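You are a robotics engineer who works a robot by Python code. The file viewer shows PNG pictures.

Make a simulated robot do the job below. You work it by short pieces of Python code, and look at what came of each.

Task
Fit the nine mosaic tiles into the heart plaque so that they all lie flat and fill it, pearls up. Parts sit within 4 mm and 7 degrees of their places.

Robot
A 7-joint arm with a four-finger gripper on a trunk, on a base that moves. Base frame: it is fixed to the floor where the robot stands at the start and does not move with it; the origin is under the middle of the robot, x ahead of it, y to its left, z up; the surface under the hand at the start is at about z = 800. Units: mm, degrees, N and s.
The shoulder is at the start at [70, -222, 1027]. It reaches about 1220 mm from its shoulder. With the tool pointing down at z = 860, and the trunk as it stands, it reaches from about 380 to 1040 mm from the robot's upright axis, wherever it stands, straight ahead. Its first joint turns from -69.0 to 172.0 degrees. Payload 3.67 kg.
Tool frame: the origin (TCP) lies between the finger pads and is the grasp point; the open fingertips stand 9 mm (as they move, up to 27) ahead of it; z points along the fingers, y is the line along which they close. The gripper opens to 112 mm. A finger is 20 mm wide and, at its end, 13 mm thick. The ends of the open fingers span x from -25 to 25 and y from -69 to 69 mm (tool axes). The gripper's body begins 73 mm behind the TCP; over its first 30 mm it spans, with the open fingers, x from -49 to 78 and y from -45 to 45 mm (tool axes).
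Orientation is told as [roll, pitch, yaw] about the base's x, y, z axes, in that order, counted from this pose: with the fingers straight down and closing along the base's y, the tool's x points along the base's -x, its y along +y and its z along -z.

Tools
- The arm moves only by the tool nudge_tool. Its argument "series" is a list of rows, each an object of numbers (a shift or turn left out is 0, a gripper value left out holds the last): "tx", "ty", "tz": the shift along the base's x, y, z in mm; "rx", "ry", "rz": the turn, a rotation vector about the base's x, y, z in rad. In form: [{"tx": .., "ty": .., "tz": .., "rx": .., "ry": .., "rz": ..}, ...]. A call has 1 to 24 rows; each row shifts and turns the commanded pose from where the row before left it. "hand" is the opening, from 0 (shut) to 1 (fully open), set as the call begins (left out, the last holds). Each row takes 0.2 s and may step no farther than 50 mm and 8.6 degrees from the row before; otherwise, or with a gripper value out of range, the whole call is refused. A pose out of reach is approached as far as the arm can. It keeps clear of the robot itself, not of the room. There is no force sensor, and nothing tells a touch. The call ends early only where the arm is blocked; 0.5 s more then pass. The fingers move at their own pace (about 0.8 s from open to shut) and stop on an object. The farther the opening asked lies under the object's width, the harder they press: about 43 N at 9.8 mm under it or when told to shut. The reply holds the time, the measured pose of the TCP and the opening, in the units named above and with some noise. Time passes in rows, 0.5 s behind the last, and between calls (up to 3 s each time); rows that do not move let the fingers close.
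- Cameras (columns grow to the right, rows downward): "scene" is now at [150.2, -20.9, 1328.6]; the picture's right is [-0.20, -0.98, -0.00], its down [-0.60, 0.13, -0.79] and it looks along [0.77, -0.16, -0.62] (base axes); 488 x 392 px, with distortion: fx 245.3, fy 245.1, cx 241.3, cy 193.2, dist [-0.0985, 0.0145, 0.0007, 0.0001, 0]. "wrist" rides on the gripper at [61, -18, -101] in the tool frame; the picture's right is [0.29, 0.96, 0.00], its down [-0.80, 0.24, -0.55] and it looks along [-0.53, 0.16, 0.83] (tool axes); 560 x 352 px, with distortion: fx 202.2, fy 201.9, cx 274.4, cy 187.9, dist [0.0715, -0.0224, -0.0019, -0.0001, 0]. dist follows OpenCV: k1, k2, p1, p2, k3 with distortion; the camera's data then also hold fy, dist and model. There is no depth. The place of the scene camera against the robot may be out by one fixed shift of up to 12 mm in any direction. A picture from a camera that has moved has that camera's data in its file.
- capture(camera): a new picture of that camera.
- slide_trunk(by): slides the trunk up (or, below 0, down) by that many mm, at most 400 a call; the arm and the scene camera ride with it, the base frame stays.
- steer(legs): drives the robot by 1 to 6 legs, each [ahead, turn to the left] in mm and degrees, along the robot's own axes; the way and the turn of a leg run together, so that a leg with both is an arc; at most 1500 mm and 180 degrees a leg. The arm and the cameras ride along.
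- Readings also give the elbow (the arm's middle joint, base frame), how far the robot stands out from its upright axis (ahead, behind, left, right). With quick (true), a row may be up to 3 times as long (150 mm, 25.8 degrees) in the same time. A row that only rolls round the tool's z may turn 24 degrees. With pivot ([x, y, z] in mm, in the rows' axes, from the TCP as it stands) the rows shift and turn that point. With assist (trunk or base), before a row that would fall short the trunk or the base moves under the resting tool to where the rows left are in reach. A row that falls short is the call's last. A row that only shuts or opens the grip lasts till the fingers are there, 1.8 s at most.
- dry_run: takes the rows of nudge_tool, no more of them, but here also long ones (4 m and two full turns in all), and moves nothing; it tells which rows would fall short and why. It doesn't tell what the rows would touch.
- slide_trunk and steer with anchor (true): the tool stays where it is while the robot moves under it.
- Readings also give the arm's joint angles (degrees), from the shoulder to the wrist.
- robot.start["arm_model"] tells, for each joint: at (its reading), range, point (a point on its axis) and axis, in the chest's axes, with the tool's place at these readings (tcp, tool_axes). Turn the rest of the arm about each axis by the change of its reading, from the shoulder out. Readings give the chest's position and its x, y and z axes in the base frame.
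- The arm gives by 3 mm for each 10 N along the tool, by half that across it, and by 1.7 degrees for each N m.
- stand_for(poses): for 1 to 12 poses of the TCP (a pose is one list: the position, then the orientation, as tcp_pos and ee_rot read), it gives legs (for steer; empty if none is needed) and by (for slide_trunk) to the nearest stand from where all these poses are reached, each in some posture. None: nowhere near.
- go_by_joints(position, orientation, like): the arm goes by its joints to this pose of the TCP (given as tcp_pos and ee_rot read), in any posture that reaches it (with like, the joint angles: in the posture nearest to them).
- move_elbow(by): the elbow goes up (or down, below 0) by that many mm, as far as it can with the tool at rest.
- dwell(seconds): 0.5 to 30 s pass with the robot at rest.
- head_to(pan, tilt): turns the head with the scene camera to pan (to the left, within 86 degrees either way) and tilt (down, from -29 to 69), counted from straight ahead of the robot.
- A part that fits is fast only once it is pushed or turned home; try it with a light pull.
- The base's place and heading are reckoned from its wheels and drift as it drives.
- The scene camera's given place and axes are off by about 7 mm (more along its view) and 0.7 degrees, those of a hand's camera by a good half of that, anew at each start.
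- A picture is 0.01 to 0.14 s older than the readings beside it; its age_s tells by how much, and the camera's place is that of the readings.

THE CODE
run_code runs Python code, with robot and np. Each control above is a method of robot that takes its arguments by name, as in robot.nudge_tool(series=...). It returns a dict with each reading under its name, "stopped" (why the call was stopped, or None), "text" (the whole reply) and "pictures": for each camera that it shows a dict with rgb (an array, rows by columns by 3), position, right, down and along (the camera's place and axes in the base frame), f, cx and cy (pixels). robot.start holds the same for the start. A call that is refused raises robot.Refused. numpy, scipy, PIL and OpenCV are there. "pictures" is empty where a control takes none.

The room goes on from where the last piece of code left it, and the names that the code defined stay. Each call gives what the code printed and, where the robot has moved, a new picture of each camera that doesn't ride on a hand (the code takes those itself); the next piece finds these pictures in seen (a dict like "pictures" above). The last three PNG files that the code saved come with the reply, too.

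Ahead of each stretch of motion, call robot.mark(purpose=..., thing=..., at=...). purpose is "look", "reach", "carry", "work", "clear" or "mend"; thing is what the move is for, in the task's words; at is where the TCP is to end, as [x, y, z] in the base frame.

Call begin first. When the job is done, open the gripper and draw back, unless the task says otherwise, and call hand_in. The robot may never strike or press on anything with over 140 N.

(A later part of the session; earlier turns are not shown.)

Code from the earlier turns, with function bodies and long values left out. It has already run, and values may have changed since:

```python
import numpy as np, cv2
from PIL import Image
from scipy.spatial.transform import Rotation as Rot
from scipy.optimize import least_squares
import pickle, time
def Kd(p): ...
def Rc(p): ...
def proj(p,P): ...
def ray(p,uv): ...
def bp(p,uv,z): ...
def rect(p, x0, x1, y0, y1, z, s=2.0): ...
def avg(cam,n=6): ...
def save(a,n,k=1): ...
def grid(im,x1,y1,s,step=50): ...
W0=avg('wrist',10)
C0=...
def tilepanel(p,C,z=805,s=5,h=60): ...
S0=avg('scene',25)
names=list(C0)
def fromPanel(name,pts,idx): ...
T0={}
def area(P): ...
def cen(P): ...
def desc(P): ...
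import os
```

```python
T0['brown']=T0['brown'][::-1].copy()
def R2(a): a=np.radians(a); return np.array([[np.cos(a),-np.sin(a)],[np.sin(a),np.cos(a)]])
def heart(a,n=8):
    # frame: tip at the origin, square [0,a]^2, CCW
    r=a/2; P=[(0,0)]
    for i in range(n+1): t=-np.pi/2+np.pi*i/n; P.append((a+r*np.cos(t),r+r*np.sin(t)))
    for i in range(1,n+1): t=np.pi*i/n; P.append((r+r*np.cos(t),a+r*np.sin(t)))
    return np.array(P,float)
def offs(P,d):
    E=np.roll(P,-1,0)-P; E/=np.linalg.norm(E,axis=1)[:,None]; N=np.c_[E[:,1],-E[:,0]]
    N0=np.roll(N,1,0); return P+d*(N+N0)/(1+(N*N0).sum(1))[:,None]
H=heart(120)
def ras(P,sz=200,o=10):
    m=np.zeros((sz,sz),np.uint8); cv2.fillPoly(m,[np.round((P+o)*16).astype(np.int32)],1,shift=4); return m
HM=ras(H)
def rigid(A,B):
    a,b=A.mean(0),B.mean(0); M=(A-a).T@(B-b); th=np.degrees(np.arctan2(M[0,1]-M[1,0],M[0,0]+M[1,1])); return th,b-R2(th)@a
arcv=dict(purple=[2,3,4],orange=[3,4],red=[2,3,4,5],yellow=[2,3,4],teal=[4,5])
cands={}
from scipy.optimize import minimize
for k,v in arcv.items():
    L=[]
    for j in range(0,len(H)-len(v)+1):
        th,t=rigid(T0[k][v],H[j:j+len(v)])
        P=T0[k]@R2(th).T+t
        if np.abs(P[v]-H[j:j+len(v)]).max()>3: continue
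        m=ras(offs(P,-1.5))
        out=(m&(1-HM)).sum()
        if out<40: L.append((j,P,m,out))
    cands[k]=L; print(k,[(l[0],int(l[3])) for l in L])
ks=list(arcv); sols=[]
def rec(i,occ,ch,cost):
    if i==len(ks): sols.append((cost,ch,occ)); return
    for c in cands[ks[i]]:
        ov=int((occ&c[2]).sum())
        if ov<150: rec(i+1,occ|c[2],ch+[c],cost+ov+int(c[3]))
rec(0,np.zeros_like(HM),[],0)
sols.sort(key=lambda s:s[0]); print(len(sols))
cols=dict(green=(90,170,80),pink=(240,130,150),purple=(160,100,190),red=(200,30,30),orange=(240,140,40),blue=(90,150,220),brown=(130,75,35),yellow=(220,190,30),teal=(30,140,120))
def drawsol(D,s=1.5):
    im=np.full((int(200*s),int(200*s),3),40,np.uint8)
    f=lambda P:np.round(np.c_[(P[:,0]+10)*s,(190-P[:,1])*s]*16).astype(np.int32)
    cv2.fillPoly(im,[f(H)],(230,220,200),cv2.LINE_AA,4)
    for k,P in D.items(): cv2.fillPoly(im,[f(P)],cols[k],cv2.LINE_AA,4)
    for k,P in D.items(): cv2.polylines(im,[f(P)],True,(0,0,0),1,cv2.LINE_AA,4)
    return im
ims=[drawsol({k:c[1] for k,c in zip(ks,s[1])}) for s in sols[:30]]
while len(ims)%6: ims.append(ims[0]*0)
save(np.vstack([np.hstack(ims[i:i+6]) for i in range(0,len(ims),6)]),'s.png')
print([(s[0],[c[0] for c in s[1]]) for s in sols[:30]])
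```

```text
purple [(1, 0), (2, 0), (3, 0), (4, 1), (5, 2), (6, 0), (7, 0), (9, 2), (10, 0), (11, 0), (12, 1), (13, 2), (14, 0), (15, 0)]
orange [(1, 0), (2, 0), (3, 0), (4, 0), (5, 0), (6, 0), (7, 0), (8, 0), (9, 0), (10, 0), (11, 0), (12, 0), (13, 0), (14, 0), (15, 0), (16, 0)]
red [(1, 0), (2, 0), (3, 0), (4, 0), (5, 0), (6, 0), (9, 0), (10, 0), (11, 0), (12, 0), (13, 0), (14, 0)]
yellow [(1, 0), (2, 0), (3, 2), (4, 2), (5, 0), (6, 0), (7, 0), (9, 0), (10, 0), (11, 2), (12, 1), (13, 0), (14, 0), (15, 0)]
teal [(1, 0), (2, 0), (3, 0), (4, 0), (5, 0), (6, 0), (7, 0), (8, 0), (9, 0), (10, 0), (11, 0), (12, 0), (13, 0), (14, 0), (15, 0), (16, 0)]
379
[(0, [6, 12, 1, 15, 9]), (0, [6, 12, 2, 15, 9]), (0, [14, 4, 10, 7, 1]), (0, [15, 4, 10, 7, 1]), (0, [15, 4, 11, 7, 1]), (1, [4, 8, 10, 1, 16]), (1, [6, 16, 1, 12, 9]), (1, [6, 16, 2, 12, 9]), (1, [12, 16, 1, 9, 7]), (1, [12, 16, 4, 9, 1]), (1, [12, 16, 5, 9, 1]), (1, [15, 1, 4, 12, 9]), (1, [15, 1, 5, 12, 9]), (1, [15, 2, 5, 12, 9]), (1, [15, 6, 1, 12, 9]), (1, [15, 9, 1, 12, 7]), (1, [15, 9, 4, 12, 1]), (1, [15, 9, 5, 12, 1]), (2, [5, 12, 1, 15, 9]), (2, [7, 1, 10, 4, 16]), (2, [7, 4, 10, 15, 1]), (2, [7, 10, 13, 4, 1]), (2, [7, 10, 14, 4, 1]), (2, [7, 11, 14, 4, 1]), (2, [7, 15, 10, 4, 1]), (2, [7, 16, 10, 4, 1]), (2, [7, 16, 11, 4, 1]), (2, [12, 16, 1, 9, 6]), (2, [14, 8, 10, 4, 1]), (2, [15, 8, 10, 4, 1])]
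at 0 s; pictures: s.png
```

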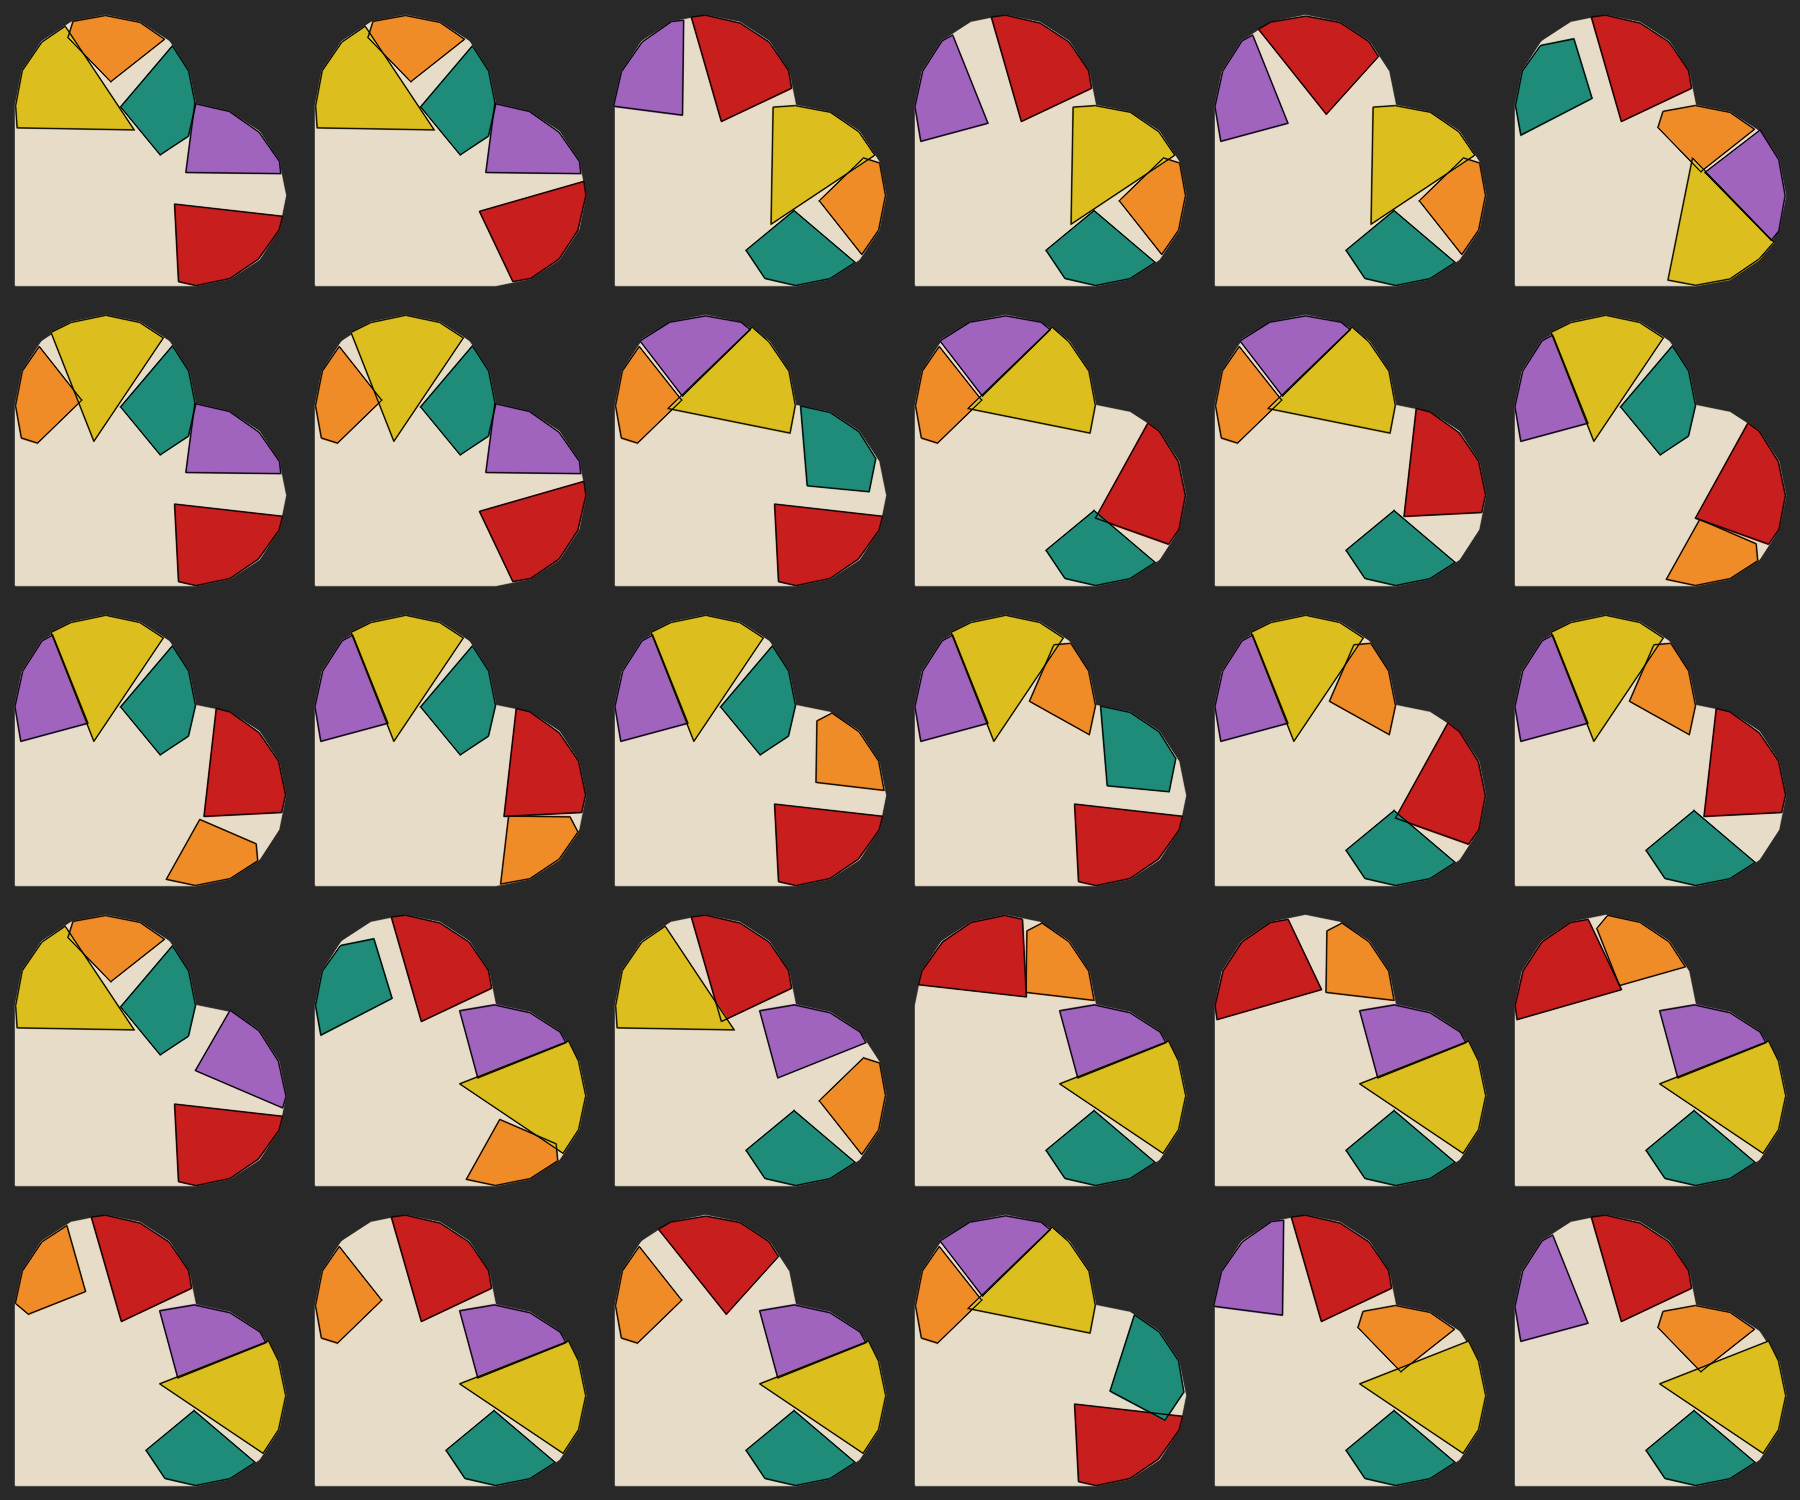

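```python
from scipy import ndimage as ndi
def samp(P,d=2.0):
    out=[];w=[]
    for a,b in zip(P,np.roll(P,-1,0)):
        L=np.linalg.norm(b-a); n=max(2,int(L/d)); t=(np.arange(n)+.5)/n; out.append(a+t[:,None]*(b-a)); w+= [L/n]*n
    return np.vstack(out),np.array(w)
def sdf_free(Hh,placed):
    m=ras(Hh,220,20)
    for P in placed: cv2.fillPoly(m,[np.round((offs(P,-0.5)+20)*16).astype(np.int32)],0,shift=4)
    return cv2.distanceTransform(m,cv2.DIST_L2,5)-cv2.distanceTransform(1-m,cv2.DIST_L2,5)
def look(F,Q):
    i=np.clip(np.round(Q+20).astype(int),0,219); return F[i[...,1],i[...,0]]
def beam(T,Hh,W=120,verbose=True):
    Tc={k:T[k]-cen(T[k]) for k in T}
    SP={k:samp(Tc[k],3) for k in T}
    st=[(0.,{})]
    for depth in range(len(T)):
        new=[]
        for sc,D in st:
            F=sdf_free(Hh,D.values())
            A=[Hh]+[P[::-1] for P in D.values()]
            E0=np.vstack(A); E1=np.vstack([np.roll(P,-1,0) for P in A])
            ea=np.arctan2(*(E1-E0).T[::-1])
            loc=[]
            for k in T:
                if k in D: continue
                P=Tc[k]; Pn=np.roll(P,-1,0); pa=np.arctan2(*(Pn-P).T[::-1]); pl=np.linalg.norm(Pn-P,axis=1)
                ok=pl>14
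                th=(ea[:,None]-pa[None,ok]).ravel()
                c,s=np.cos(th),np.sin(th); R=np.stack([np.stack([c,-s],-1),np.stack([s,c],-1)],-2)
                ne=len(E0); m=ok.sum()
                t0=np.repeat(E0,m,0)-np.einsum('nij,nj->ni',R,np.tile(P[ok],(ne,1)))
                t1=np.repeat(E1,m,0)-np.einsum('nij,nj->ni',R,np.tile(Pn[ok],(ne,1)))
                th=np.r_[th,th]; R=np.r_[R,R]; t=np.r_[t0,t1]
                V=np.einsum('nij,pj->npi',R,np.vstack([P,P*.5,[[0,0]]]))+t[:,None]
                g=look(F,V).min(1)>-8
                th,t=th[g],t[g]
                if not len(th): continue
                S,w=SP[k]
                def score(th,t):
                    c,s=np.cos(th)[:,None],np.sin(th)[:,None]
                    Q=np.stack([c*S[:,0]-s*S[:,1]+t[:,:1],s*S[:,0]+c*S[:,1]+t[:,1:]],-1); d=look(F,Q)
                    return ((np.exp(-(d/2.5)**2)-0.35*np.clip(-d-1.5,0,None)**2)*w).sum(1)
                v=score(th,t); o=np.argsort(-v)[:25]; th,t,v=th[o],t[o],v[o]
                for it,stp in enumerate([1.5,1.5,1,1,.7]):
                    for dd in [(1,0,0),(-1,0,0),(0,1,0),(0,-1,0),(0,0,1),(0,0,-1)]:
                        th2=th+dd[2]*stp*0.02; t2=t+np.array(dd[:2])*stp; v2=score(th2,t2); b=v2>v
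                        th[b],t[b],v[b]=th2[b],t2[b],v2[b]
                for a,b,c in zip(th,t,v): loc.append((c-0.5*w.sum(),k,a,b))
            loc.sort(key=lambda z:-z[0])
            for c,k,a,b in loc[:(200 if depth==0 else 25)]:
                D2=dict(D); D2[k]=Tc[k]@R2(np.degrees(a)).T+b; new.append((sc+c,D2))
        new.sort(key=lambda z:-z[0]); st=[]; keys=[]
        for sc,D in new:
            v=np.concatenate([D[k][:2].ravel() if k in D else np.full(4,999.) for k in T])
            if keys and (np.abs(np.array(keys)-v).max(1)<6).any(): continue
            keys.append(v); st.append((sc,D))
            if len(st)>=W: break
        if verbose: print(depth,len(st),[round(s[0]) for s in st[:5]])
        if not st: return last
        last=st
    return st
t=time.time(); st=beam(T0,heart(120),100); print(time.time()-t)
ims=[drawsol(s[1],2) for s in st[:12]]
while len(ims)%4: ims.append(ims[0]*0)
save(np.vstack([np.hstack(ims[i:i+4]) for i in range(0,len(ims),4)]),'s.png')
```

```text
0 100 [-12, -20, -20, -21, -21]
1 100 [-6, -6, -7, -7, -7]
2 100 [-7, -10, -12, -14, -15]
3 100 [-12, -14, -15, -16, -17]
4 100 [-11, -14, -16, -17, -18]
5 100 [-10, -27, -29, -29, -30]
6 100 [-21, -23, -31, -31, -32]
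7 100 [-26, -28, -28, -30, -36]
8 100 [3, -44, -148, -185, -189]
34.40474557876587
at 0 s; pictures: s.png
```

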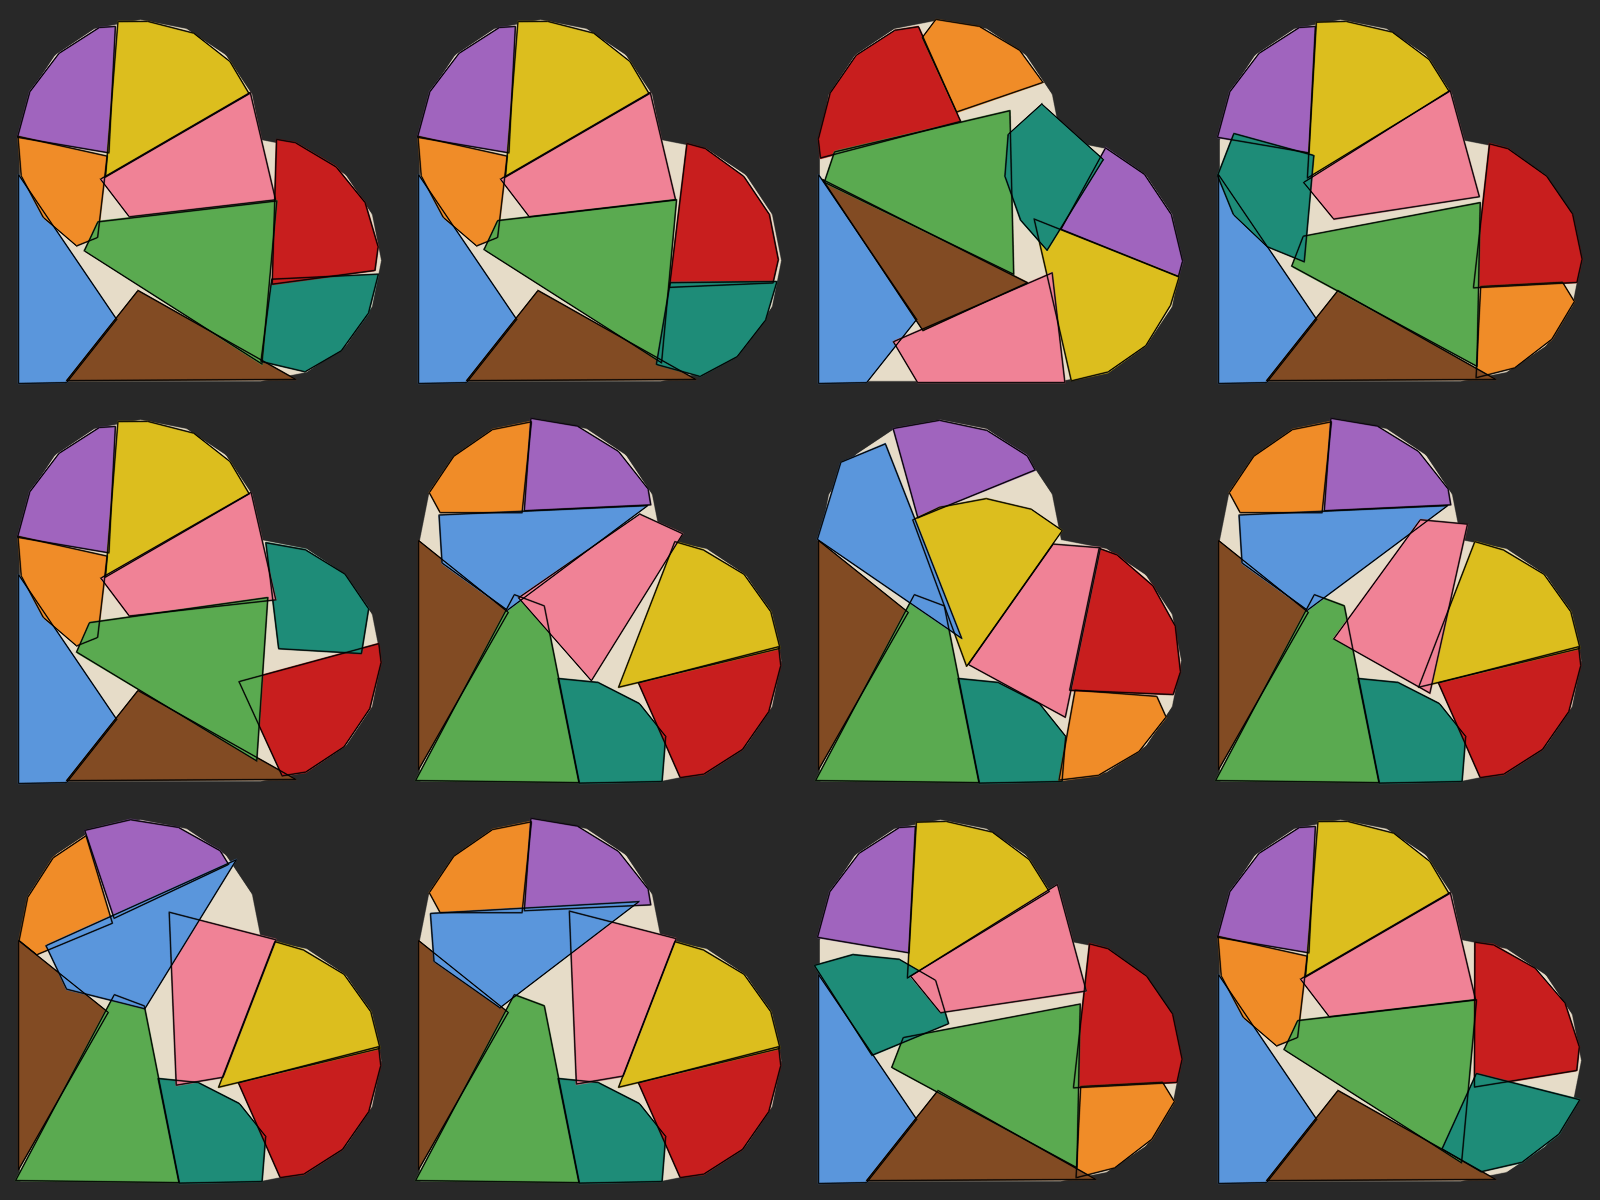

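```python
def place_edge(P,i,A,B,end=0):
    # put the edge i of P along A->B, with its start at A (end=0) or its end at B
    a,b=P[i],P[(i+1)%len(P)]; A=np.array(A,float);B=np.array(B,float)
    th=np.degrees(np.arctan2(*(B-A)[::-1])-np.arctan2(*(b-a)[::-1])); Q=P@R2(th).T
    return Q+(A-Q[i] if end==0 else B-Q[(i+1)%len(P)])
print({k:desc(T0[k]) for k in ['brown']})
D={}
D['blue']=place_edge(T0['blue'],2,(0,120),(0,0),1)
N=np.array([120,120.]); Cc=D['blue'][0]
th,t=rigid(T0['orange'][2:6],H[6:10]); D['orange']=T0['orange']@R2(th).T+t
th,t=rigid(T0['purple'][2:6],H[3:7]); D['purple']=T0['purple']@R2(th).T+t
D['green']=place_edge(T0['green'],3,D['purple'][1],D['orange'][0],0)
D['brown']=place_edge(T0['brown'],0,D['green'][2],D['green'][1],0)
D['pink']=place_edge(T0['pink'],1,D['blue'][1],N,0)
D['teal']=place_edge(T0['teal'],2,D['blue'][1],N,1)
D['red']=place_edge(T0['red'],0,D['teal'][1],D['teal'][0],1)
D['yellow']=place_edge(T0['yellow'],5,D['pink'][0],D['pink'][3],1)
save(drawsol(D,5),'s.png')
```

```text
{'brown': '<30> 90.6 <99> 57.5 <51> 114.6'}
at 0 s; pictures: s.png
```

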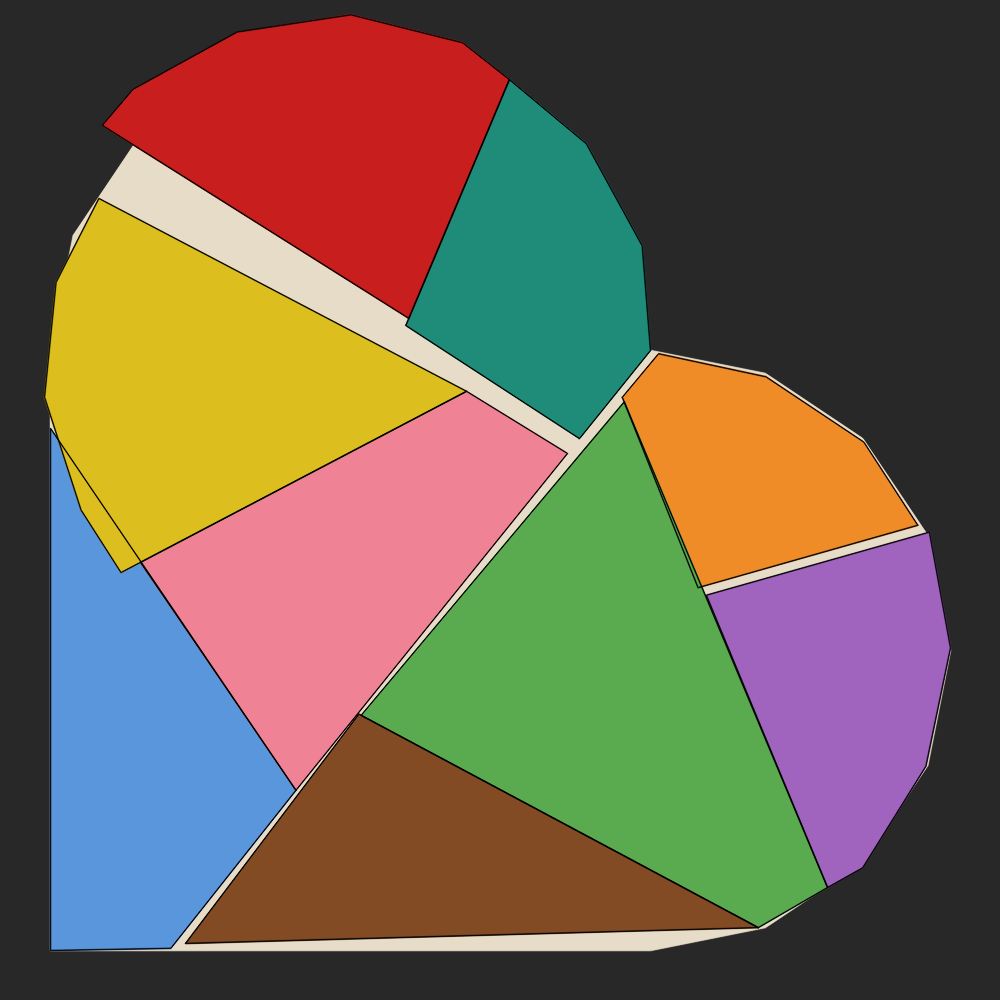

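```python
def clip(P,n,d):
    # keep n.p<=d
    s=P@n-d; out=[]
    for i in range(len(P)):
        j=(i+1)%len(P)
        if s[i]<=0: out.append(P[i])
        if (s[i]<0<s[j]) or (s[j]<0<s[i]): out.append(P[i]+(P[j]-P[i])*s[i]/(s[i]-s[j]))
    return np.array(out)
def line2(A,B):
    A=np.array(A,float);B=np.array(B,float); e=B-A; n=np.array([e[1],-e[0]])/np.linalg.norm(e)   # n to the right of A->B
    return [np.degrees(np.arctan2(n[1],n[0])),n@(A-60)]
# side +1: keep the left of the line
cuts0=[line2((25.5,0),(120,120)),line2((62,47),(142,4.6)),line2((114,110),(155,13)),line2((131,72),(175.5,84)),
       line2((104.5,100),(10,152)),line2((68,122),(88,173)),line2((50,31),(0,104)),line2((18,77),(83,111))]
tree=dict(brown=[(0,-1),(1,-1)],green=[(0,-1),(1,1),(2,-1)],purple=[(0,-1),(2,1),(3,-1)],orange=[(0,-1),(2,1),(3,1)],
 teal=[(0,1),(4,-1),(5,-1)],red=[(0,1),(4,-1),(5,1)],blue=[(0,1),(6,1)],pink=[(0,1),(4,1),(6,-1),(7,-1)],yellow=[(0,1),(4,1),(6,-1),(7,1)])
def halfplanes(k,a,cuts,g,gr=None):
    gr=g if gr is None else gr
    Hh=heart(a); out=[]
    idx=range(0,9) if tree[k][0][1]<0 else list(range(9,18))+[0]
    for i in idx:
        A,B=Hh[i],Hh[(i+1)%18]; e=B-A; n=np.array([e[1],-e[0]])/np.linalg.norm(e); out.append((n[0],n[1],n@A-gr))
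    for c,s in tree[k]:
        an,d=cuts[c]; n=np.array([np.cos(np.radians(an)),np.sin(np.radians(an))]); d=d+n.sum()*60
        out.append((s*n[0],s*n[1],s*d-g))
    return np.array(out)
def tilepoly(k,a,cuts,g,gr=None):
    P=np.array([[-50,-50],[250,-50],[250,250],[-50,250.]])
    for h in halfplanes(k,a,cuts,g,gr): P=clip(P,h[:2],h[2])
    return P
M={k:tilepoly(k,120,cuts0,0.5) for k in names}
pose0={}
for k in names:
    th,t=rigid(D[k],T0[k]); c=cen(M[k]); pose0[k]=np.r_[cen(T0[k]),th]
def world(Pm,ps,c=None): 
    c=cen(Pm) if c is None else c
    return (Pm-c)@R2(ps[2]).T+ps[:2]
def resid(x):
    cuts=x[:16].reshape(8,2); g=x[16]; r=[]
    for i,k in enumerate(names):
        ps=x[17+3*i:20+3*i]; hp=halfplanes(k,120,cuts,g); c=cen(tilepoly(k,120,cuts,g))
        S,w=samp(T0[k],4); Q=(S-ps[:2])@R2(ps[2])+c
        r.append((Q@hp[:,:2].T-hp[:,2]).max(1)*(1 if k in['green','pink','purple','orange'] else .4))
    r.append([ (np.array([np.cos(np.radians(cuts[0,0])),np.sin(np.radians(cuts[0,0]))]).sum()*60-cuts[0,1])*5])
    return np.concatenate(r)
x0=np.r_[np.ravel(cuts0),0.5,np.ravel([pose0[k] for k in names])]
r=least_squares(resid,x0,loss='soft_l1',f_scale=.5); x=r.x
cuts1=x[:16].reshape(8,2); print(cuts1.round(1),x[16],np.sqrt(np.mean(r.fun**2)))
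pose1={k:x[17+3*i:20+3*i] for i,k in enumerate(names)}
M={k:tilepoly(k,120,cuts1,max(x[16],.3)) for k in names}
hp0=np.array([621,230,-62.3])
for k in names:
    print(k,pose1[k].round(1),'target',(R2(hp0[2])@cen(M[k])+hp0[:2]).round(1),'turn',round((hp0[2]-pose1[k][2]+180)%360-180,1),desc(M[k]))
save(drawsol(M,4),'h.png')
save(S0['rgb'],'s.png',3.5)
```

```text
[[ -38.2   10.1]
 [-116.7   12.9]
 [-155.8  -68.5]
 [ -72.6    9.2]
 [  61.2   57.5]
 [ -19.6   -9.5]
 [  35.   -24. ]
 [ -61.8  -35.4]] 0.41608379690194774 0.25553341279474956
green [792.8  -7.9  32.4] target [718.  155.2] turn -94.7 <142> 1.0 <157> 15.4 <100> 105.3 <62> 81.9 <79> 89.8
pink [650.7  19.6 -84.5] target [717.1 212. ] turn 22.2 <83> 55.2 <73> 87.1 <81> 23.9 <123> 73.4
purple [ 701.7 -150.6  -36.7] target [742.7 115. ] turn -25.6 <80> 7.0 <158> 23.2 <158> 23.2 <157> 23.2 <157> 3.2 <106> 45.2 <83> 63.6
red [ 729.9 -262.1 -169.5] target [783.1 253.7] turn 107.2 <104> 7.4 <157> 23.2 <158> 23.2 <158> 23.2 <158> 11.4 <85> 67.7 <81> 53.9
orange [580.1 -82.  -30.9] target [771.5 151. ] turn -31.4 <74> 19.2 <157> 23.2 <158> 23.0 <117> 11.9 <118> 41.1 <97> 45.0
blue [ 518.7 -183.6  151.4] target [665.  232.7] turn 146.3 <35> 101.9 <90> 24.9 <128> 39.8 <107> 86.3
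brown [ 500.4 -392.5 -161.1] target [670.6 168.6] turn 98.8 <52> 93.5 <169> 21.0 <38> 88.9 <101> 56.1
yellow [ 563.3 -556.6   99.9] target [736.8 255.7] turn -162.2 <95> 11.1 <158> 23.3 <169> 16.2 <145> 31.2 <97> 73.0 <57> 81.6
teal [ 467.  -520.1   33.9] target [783.9 206.2] turn -96.2 <131> 23.3 <157> 23.2 <158> 15.0 <76> 53.8 <99> 38.0 <99> 23.6
at 0 s; pictures: h.png, s.png
```

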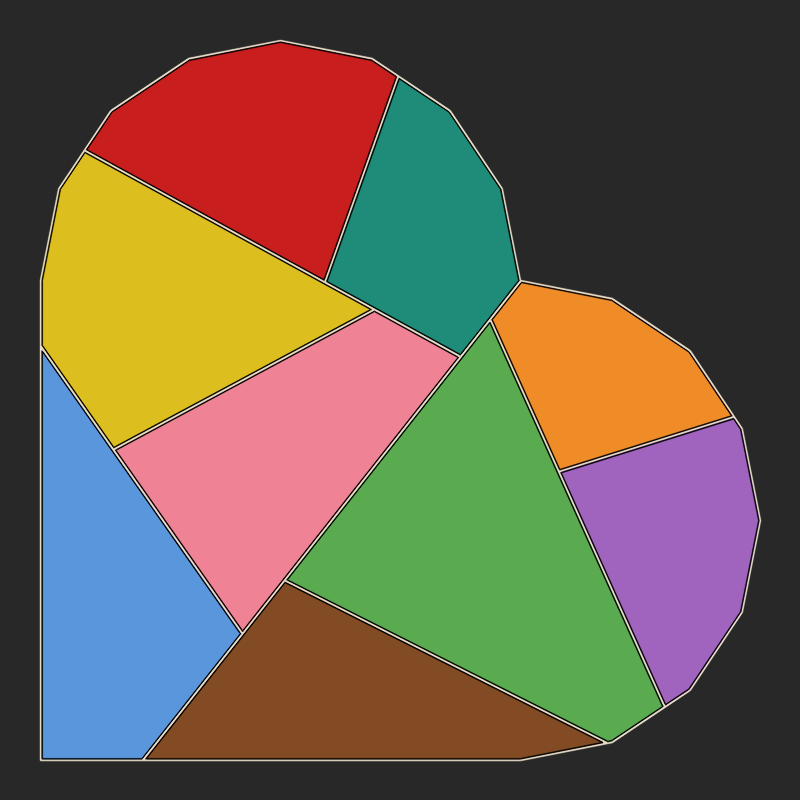

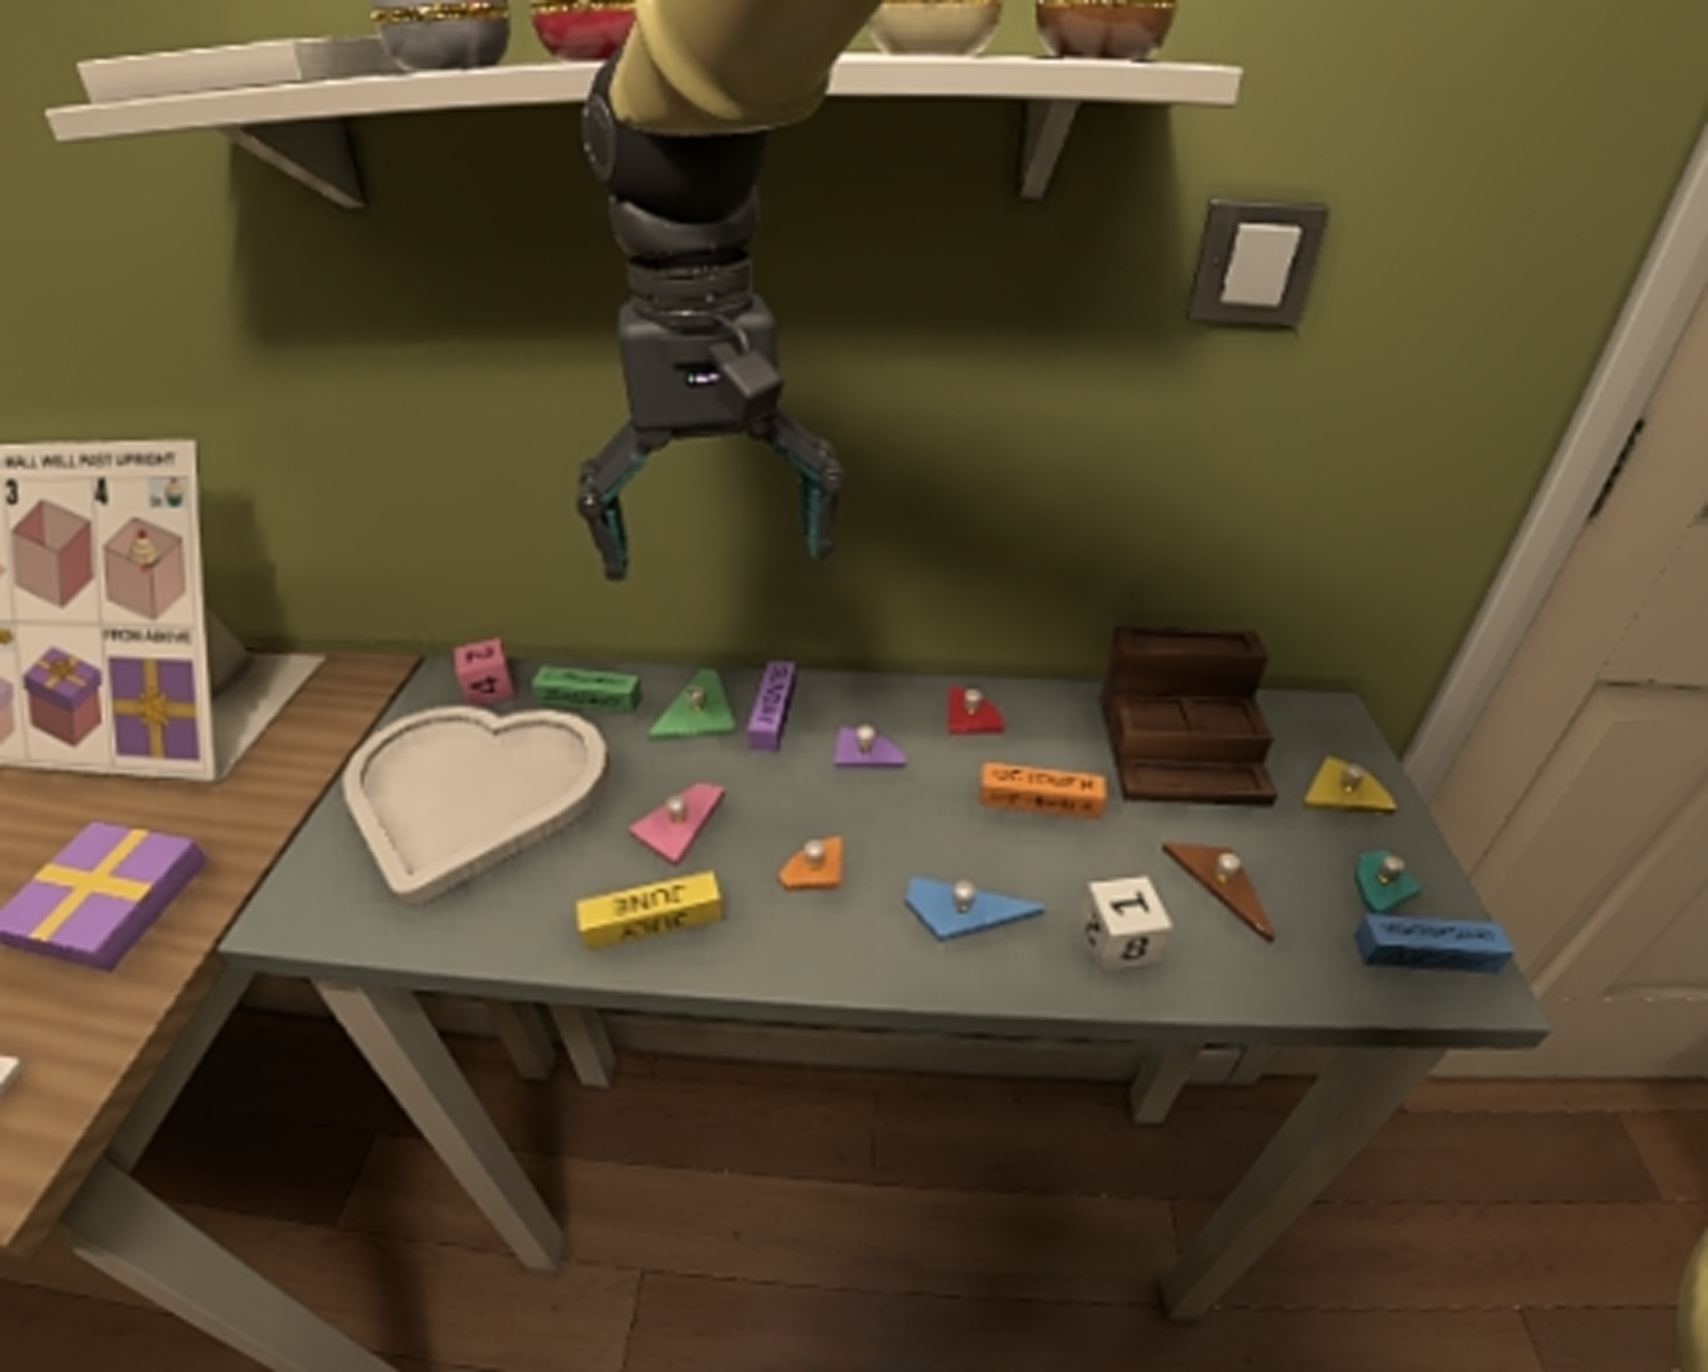

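```python
f=lambda pts:np.array(pts,float)/3.5-0.36
back=bp(S0,f([(430,657),(900,677),(1355,695)]),800); print('back edge',back.round())
print('front',bp(S0,f([(222,950),(1547,1028)]),800).round())
fl=bp(S0,f([(700,1060),(1000,1073),(1240,1087),(1600,1078)]),0); print('floor/wall',fl.round())
print('legs',bp(S0,f([(598,1087),(1147,1122),(545,1270),(1185,1320)]),0).round())
d=back[2,:2]-back[0,:2]; d/=np.linalg.norm(d); nw=np.array([-d[1],d[0]]); print(nw,back[:,:2]@nw,fl[:,:2]@nw)
def onwall(p,uv,dw):
    D=ray(p,uv); t=(dw-p['position'][:2]@nw)/(D[:,:2]@nw); return p['position']+D*t[:,None]
dw=(back[:,:2]@nw).mean()
print('bracket feet, switch',onwall(S0,f([(358,207),(1033,197),(1260,265)]),dw+20).round())
for dd in (100,150,200): print('shelf front',dd,onwall(S0,f([(60,140),(640,103),(1238,105)]),dw+20-dd).round())
save(S0['rgb'][0:70,0:380],'s.png',4.5)
save(W0['rgb'][60:260,0:380],'w.png',4.5)
```

```text
back edge [[ 934.  265.  800.]
 [ 800. -211.  800.]
 [ 679. -654.  800.]]
front [[ 583.  363.  800.]
 [ 326. -554.  800.]]
floor/wall [[  872.    71.     0.]
 [  752.  -398.     0.]
 [  640.  -767.     0.]
 [  490. -1381.     0.]]
legs [[ 856.  236.    0.]
 [ 624. -594.    0.]
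 [ 598.  310.    0.]
 [ 361. -525.    0.]]
[ 0.96353149 -0.26759496] [828.84401613 827.24656412 828.84401613] [821.48567001 831.42897335 821.92946468 841.33650659]
bracket feet, switch [[ 938.  207. 1230.]
 [ 799. -294. 1233.]
 [ 751. -465. 1193.]]
shelf front 100 [[ 882.  379. 1300.]
 [ 771.  -21. 1298.]
 [ 675. -367. 1303.]]
shelf front 150 [[ 821.  345. 1303.]
 [ 719.  -21. 1301.]
 [ 631. -338. 1305.]]
shelf front 200 [[ 759.  312. 1305.]
 [ 667.  -21. 1303.]
 [ 587. -309. 1307.]]
at 0 s; pictures: s.png, w.png
```

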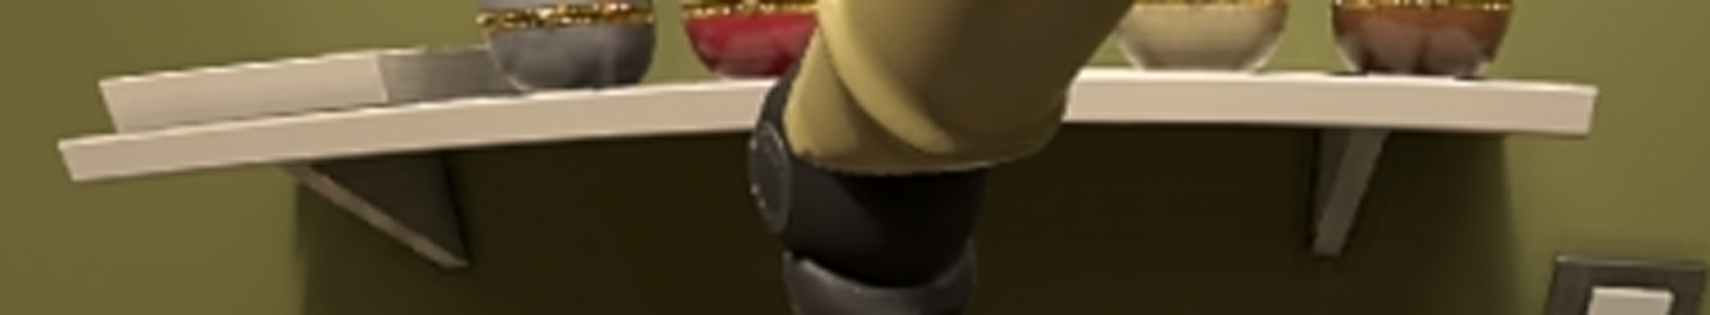

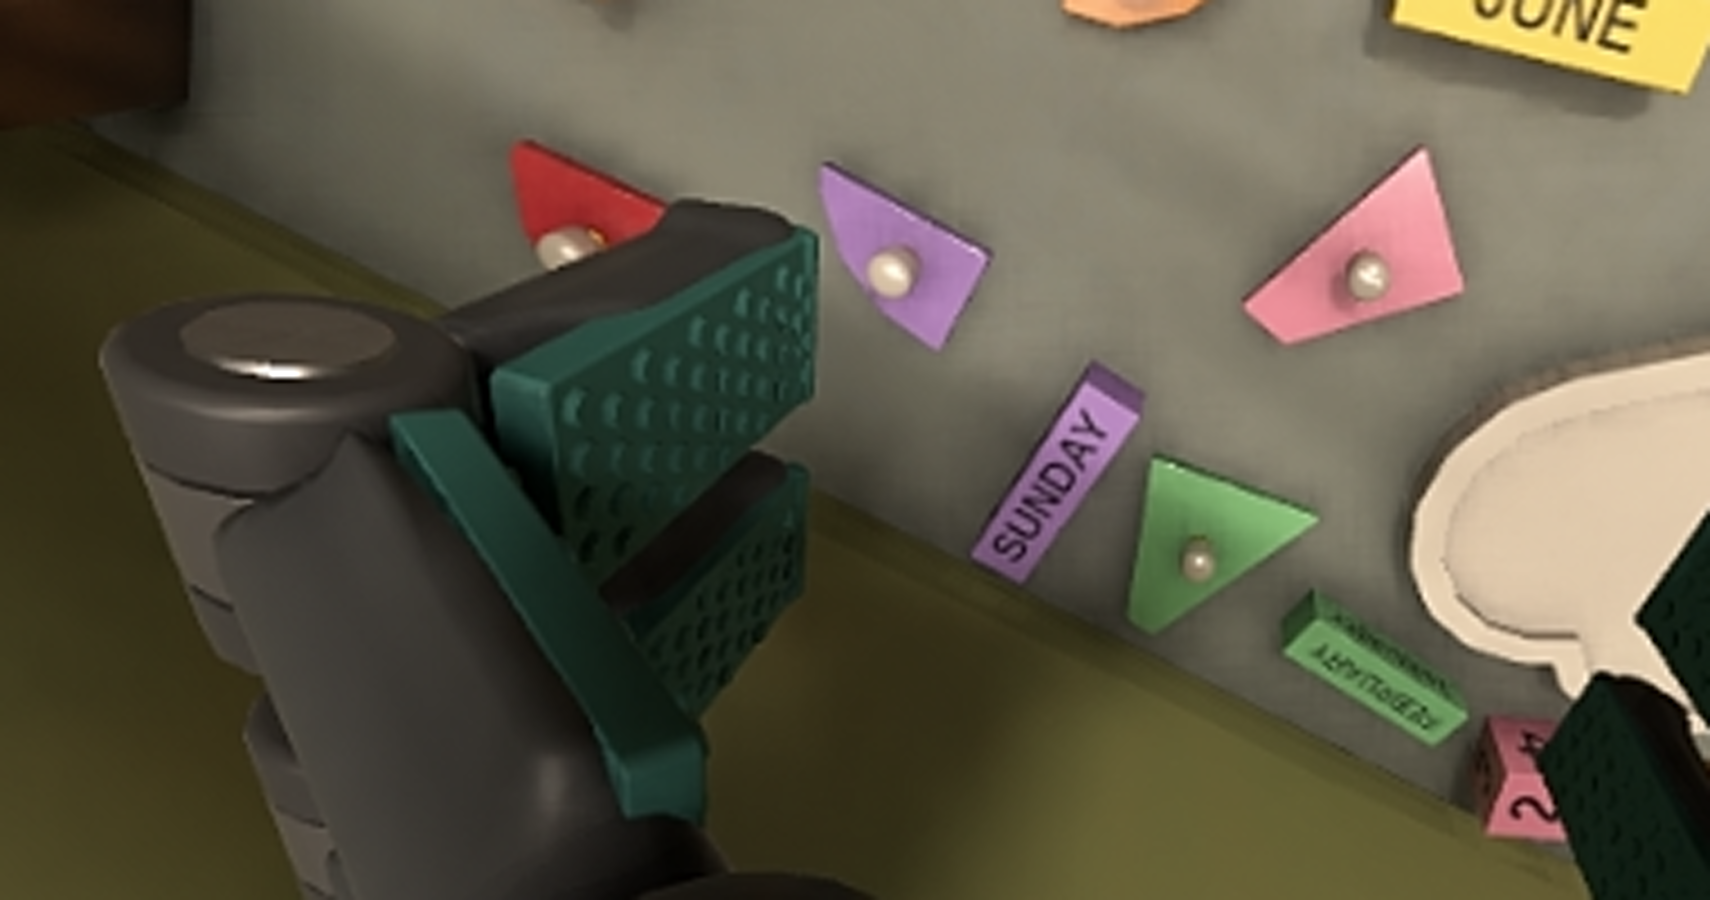

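```python
# bracket depth -> shelf depth
foot=onwall(S0,f([(358,207)]),840)[0]; tw=np.array([-nw[1],nw[0]])
Dr=ray(S0,[(285/4.5-.4,165/4.5-.4)])[0]; tt=(foot[:2]@tw-S0['position'][:2]@tw)/(Dr[:2]@tw); tip=S0['position']+Dr*tt; print('bracket tip',tip,840-tip[:2]@nw)
RB=np.diag([-1.,1,-1])
def Rtool(rpy): return Rot.from_euler('xyz',rpy,degrees=True).as_matrix()@RB
cmd=dict(p=np.array(robot.start['tcp_pos'],float),R=Rtool([0,0,0]),yaw=0.)
def Rz(a): return Rot.from_euler('z',a,degrees=True).as_matrix()
def mkrows(pts,yaw=None,tilt=None,vmax=46,wmax=8.2,round_=25,ywin=(0,1),nmin=2,ease=True):
    """smooth rows from the commanded pose through pts; the yaw turns on the way"""
    P=np.vstack([cmd['p'],np.array(pts,float).reshape(-1,3)])
    # round the corners
    Q=[P[0]]
    for i in range(1,len(P)-1):
        a,b=P[i-1]-P[i],P[i+1]-P[i]; la,lb=np.linalg.norm(a),np.linalg.norm(b)
        A=P[i]+a/la*min(round_,la*.5); B=P[i]+b/lb*min(round_,lb*.5)
        for t in np.linspace(0,1,9): Q.append((1-t)**2*A+2*t*(1-t)*P[i]+t*t*B)
    Q.append(P[-1]); Q=np.array(Q); s=np.r_[0,np.cumsum(np.linalg.norm(np.diff(Q,axis=0),axis=1)+1e-9)]
    y0=cmd['yaw']; y1=y0 if yaw is None else yaw
    t0=Rot.from_matrix(cmd['R']@(Rz(y0)@RB).T).as_rotvec(); t1=t0 if tilt is None else np.radians(tilt)
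    u=np.linspace(0,1,1001); X=np.stack([np.interp(u*s[-1],s,Q[:,i]) for i in range(3)],1)
    w=np.clip((u-ywin[0])/(ywin[1]-ywin[0]),0,1); Y=y0+(y1-y0)*w; Tt=t0+(t1-t0)*w[:,None]
    c=np.maximum(np.linalg.norm(np.diff(X,axis=0),axis=1)/vmax,np.hypot(np.diff(Y),np.degrees(np.linalg.norm(np.diff(Tt,axis=0),axis=1)))/wmax)+1e-9
    c=np.r_[0,np.cumsum(c)]; n=nmin
    while True:
        wt=np.ones(n)
        if ease and n>=3: wt[0]=wt[-1]=.45
        if ease and n>=7: wt[0]=wt[-1]=.35; wt[1]=wt[-2]=.75
        if wt.sum()>=c[-1]: break
        n+=1
    uu=np.interp(np.cumsum(wt)/wt.sum()*c[-1],c,u); rows=[]; p,R=cmd['p'].copy(),cmd['R'].copy(); poses=[]
    for v in uu:
        p2=np.array([np.interp(v,u,X[:,i]) for i in range(3)]); yy=np.interp(v,u,Y)
        R_=Rot.from_rotvec([np.interp(v,u,Tt[:,i]) for i in range(3)]).as_matrix()@Rz(yy)@RB
        rv=Rot.from_matrix(R_@R.T).as_rotvec(); dp=p2-p
        rows.append(dict(tx=float(dp[0]),ty=float(dp[1]),tz=float(dp[2]),rx=float(rv[0]),ry=float(rv[1]),rz=float(rv[2]))); p,R=p2,R_; poses.append((p,R,yy))
    return rows,poses
last=robot.start
def report(r):
    print('t',r['time'],'stop',r['stopped'],'tcp',r['tcp_pos'],'cmd',cmd['p'].round(1),'rot',r['ee_rot'],round(cmd['yaw'],1),'open',r['opening'],'elbow',r['elbow'],'j',r['joint angles'],'chest',r['chest position'])
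def go(pts,yaw=None,hand=None,**kw):
    global last
    rows,poses=mkrows(pts,yaw,**kw)
    for i in range(0,len(rows),24):
        a=dict(series=rows[i:i+24])
        if hand is not None: a['hand']=hand
        r=robot.nudge_tool(**a); last=r
        cmd['p'],cmd['R'],cmd['yaw']=poses[min(i+23,len(rows)-1)]
        if r['stopped']: print(r['text']); break
    print(len(rows),'rows',end=' '); report(r); return r
print(robot.dry_run(series=[dict(tx=-116,ty=-146,tz=-230,rz=-1.92),dict(tx=146,ty=417,tz=10,rz=2.55)])['text'])
for k,yw in dict(teal=96,yellow=130,red=-105,green=74,brown=-70).items():
    print(k,robot.dry_run(series=[dict(tx=pose1[k][0]-635,ty=pose1[k][1]+38,tz=-230,rz=np.radians(yw))])['text'])
```

```text
bracket tip [ 806.06229821  238.77762811 1299.97443738] 127.22928030487935
every row is in reach
teal every row is in reach
yellow every row is in reach
red every row is in reach
green every row is in reach
brown every row is in reach
at 0 s; pictures: scene
```

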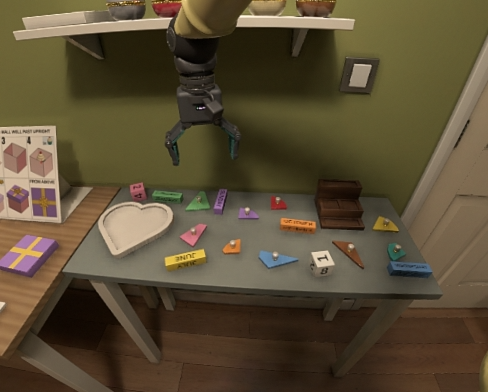

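```python
views=[]
def snap(tag,n=5,cam='wrist'):
    p=avg(cam,n); p['tag']=tag; p['tcp']=np.array(last['tcp_pos'],float); p['rpy']=np.array(last['ee_rot'],float); p['open']=last['opening']
    p['cmdp']=cmd['p'].copy(); p['cmdR']=cmd['R'].copy(); p['j']=np.array(last['joint angles']); p['chest']=np.array(last['chest position']); p['chestax']=np.array(last['chest axes'])
    Rt=Rtool(p['rpy']); print(tag,len(views),'cam in tool',(Rt.T@(p['position']-p['tcp'])).round(1),'age',p['age_s'],'sd',p['sd'].round(2))
    views.append(p); return p
W0.update(tag='start',tcp=np.array(robot.start['tcp_pos']),rpy=np.array(robot.start['ee_rot']),open=111.8,cmdp=cmd['p'].copy(),cmdR=cmd['R'].copy(),j=np.array(robot.start['joint angles']),chest=np.array(robot.start['chest position']),chestax=np.array(robot.start['chest axes'])); views.append(W0)
robot.mark(purpose='reach',thing='blue mosaic tile',at=[519,-184,836])
go([(565,-126,975)],yaw=-60,hand=0.36)
p=snap('to blue'); save(p['rgb'],'a.png',3)
go([(519,-184,890)],yaw=-110)
p=snap('over blue'); save(p['rgb'],'b.png',3)
```

```text
10 rows t 2.5 stop None tcp [563.6, -125.3, 974.9] cmd [ 565. -126.  975.] rot [0.1, 0.2, -60.0] -60.0 open 40.8 elbow [204.6, -125.5, 1519.2] j [168.4, -10.4, 5.8, 124.5, 13.2, -43.5, 58.2] chest [1.0, -1.3, 1026.9]
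to blue 1 cam in tool [  62.5  -16.8 -101.9] age 0.046 sd [0. 0. 0.]
8 rows t 4.6 stop None tcp [517.1, -183.0, 890.2] cmd [ 519. -184.  890.] rot [-0.1, 0.3, -110.2] -110.0 open 40.8 elbow [246.9, -106.9, 1505.4] j [163.6, -12.7, -1.5, 134.3, 25.0, -31.7, 90.8] chest [1.0, -1.3, 1026.7]
over blue 2 cam in tool [  60.5  -19.4 -100.7] age 0.048 sd [0. 0. 0.]
at 5 s; pictures: scene, a.png, b.png
```

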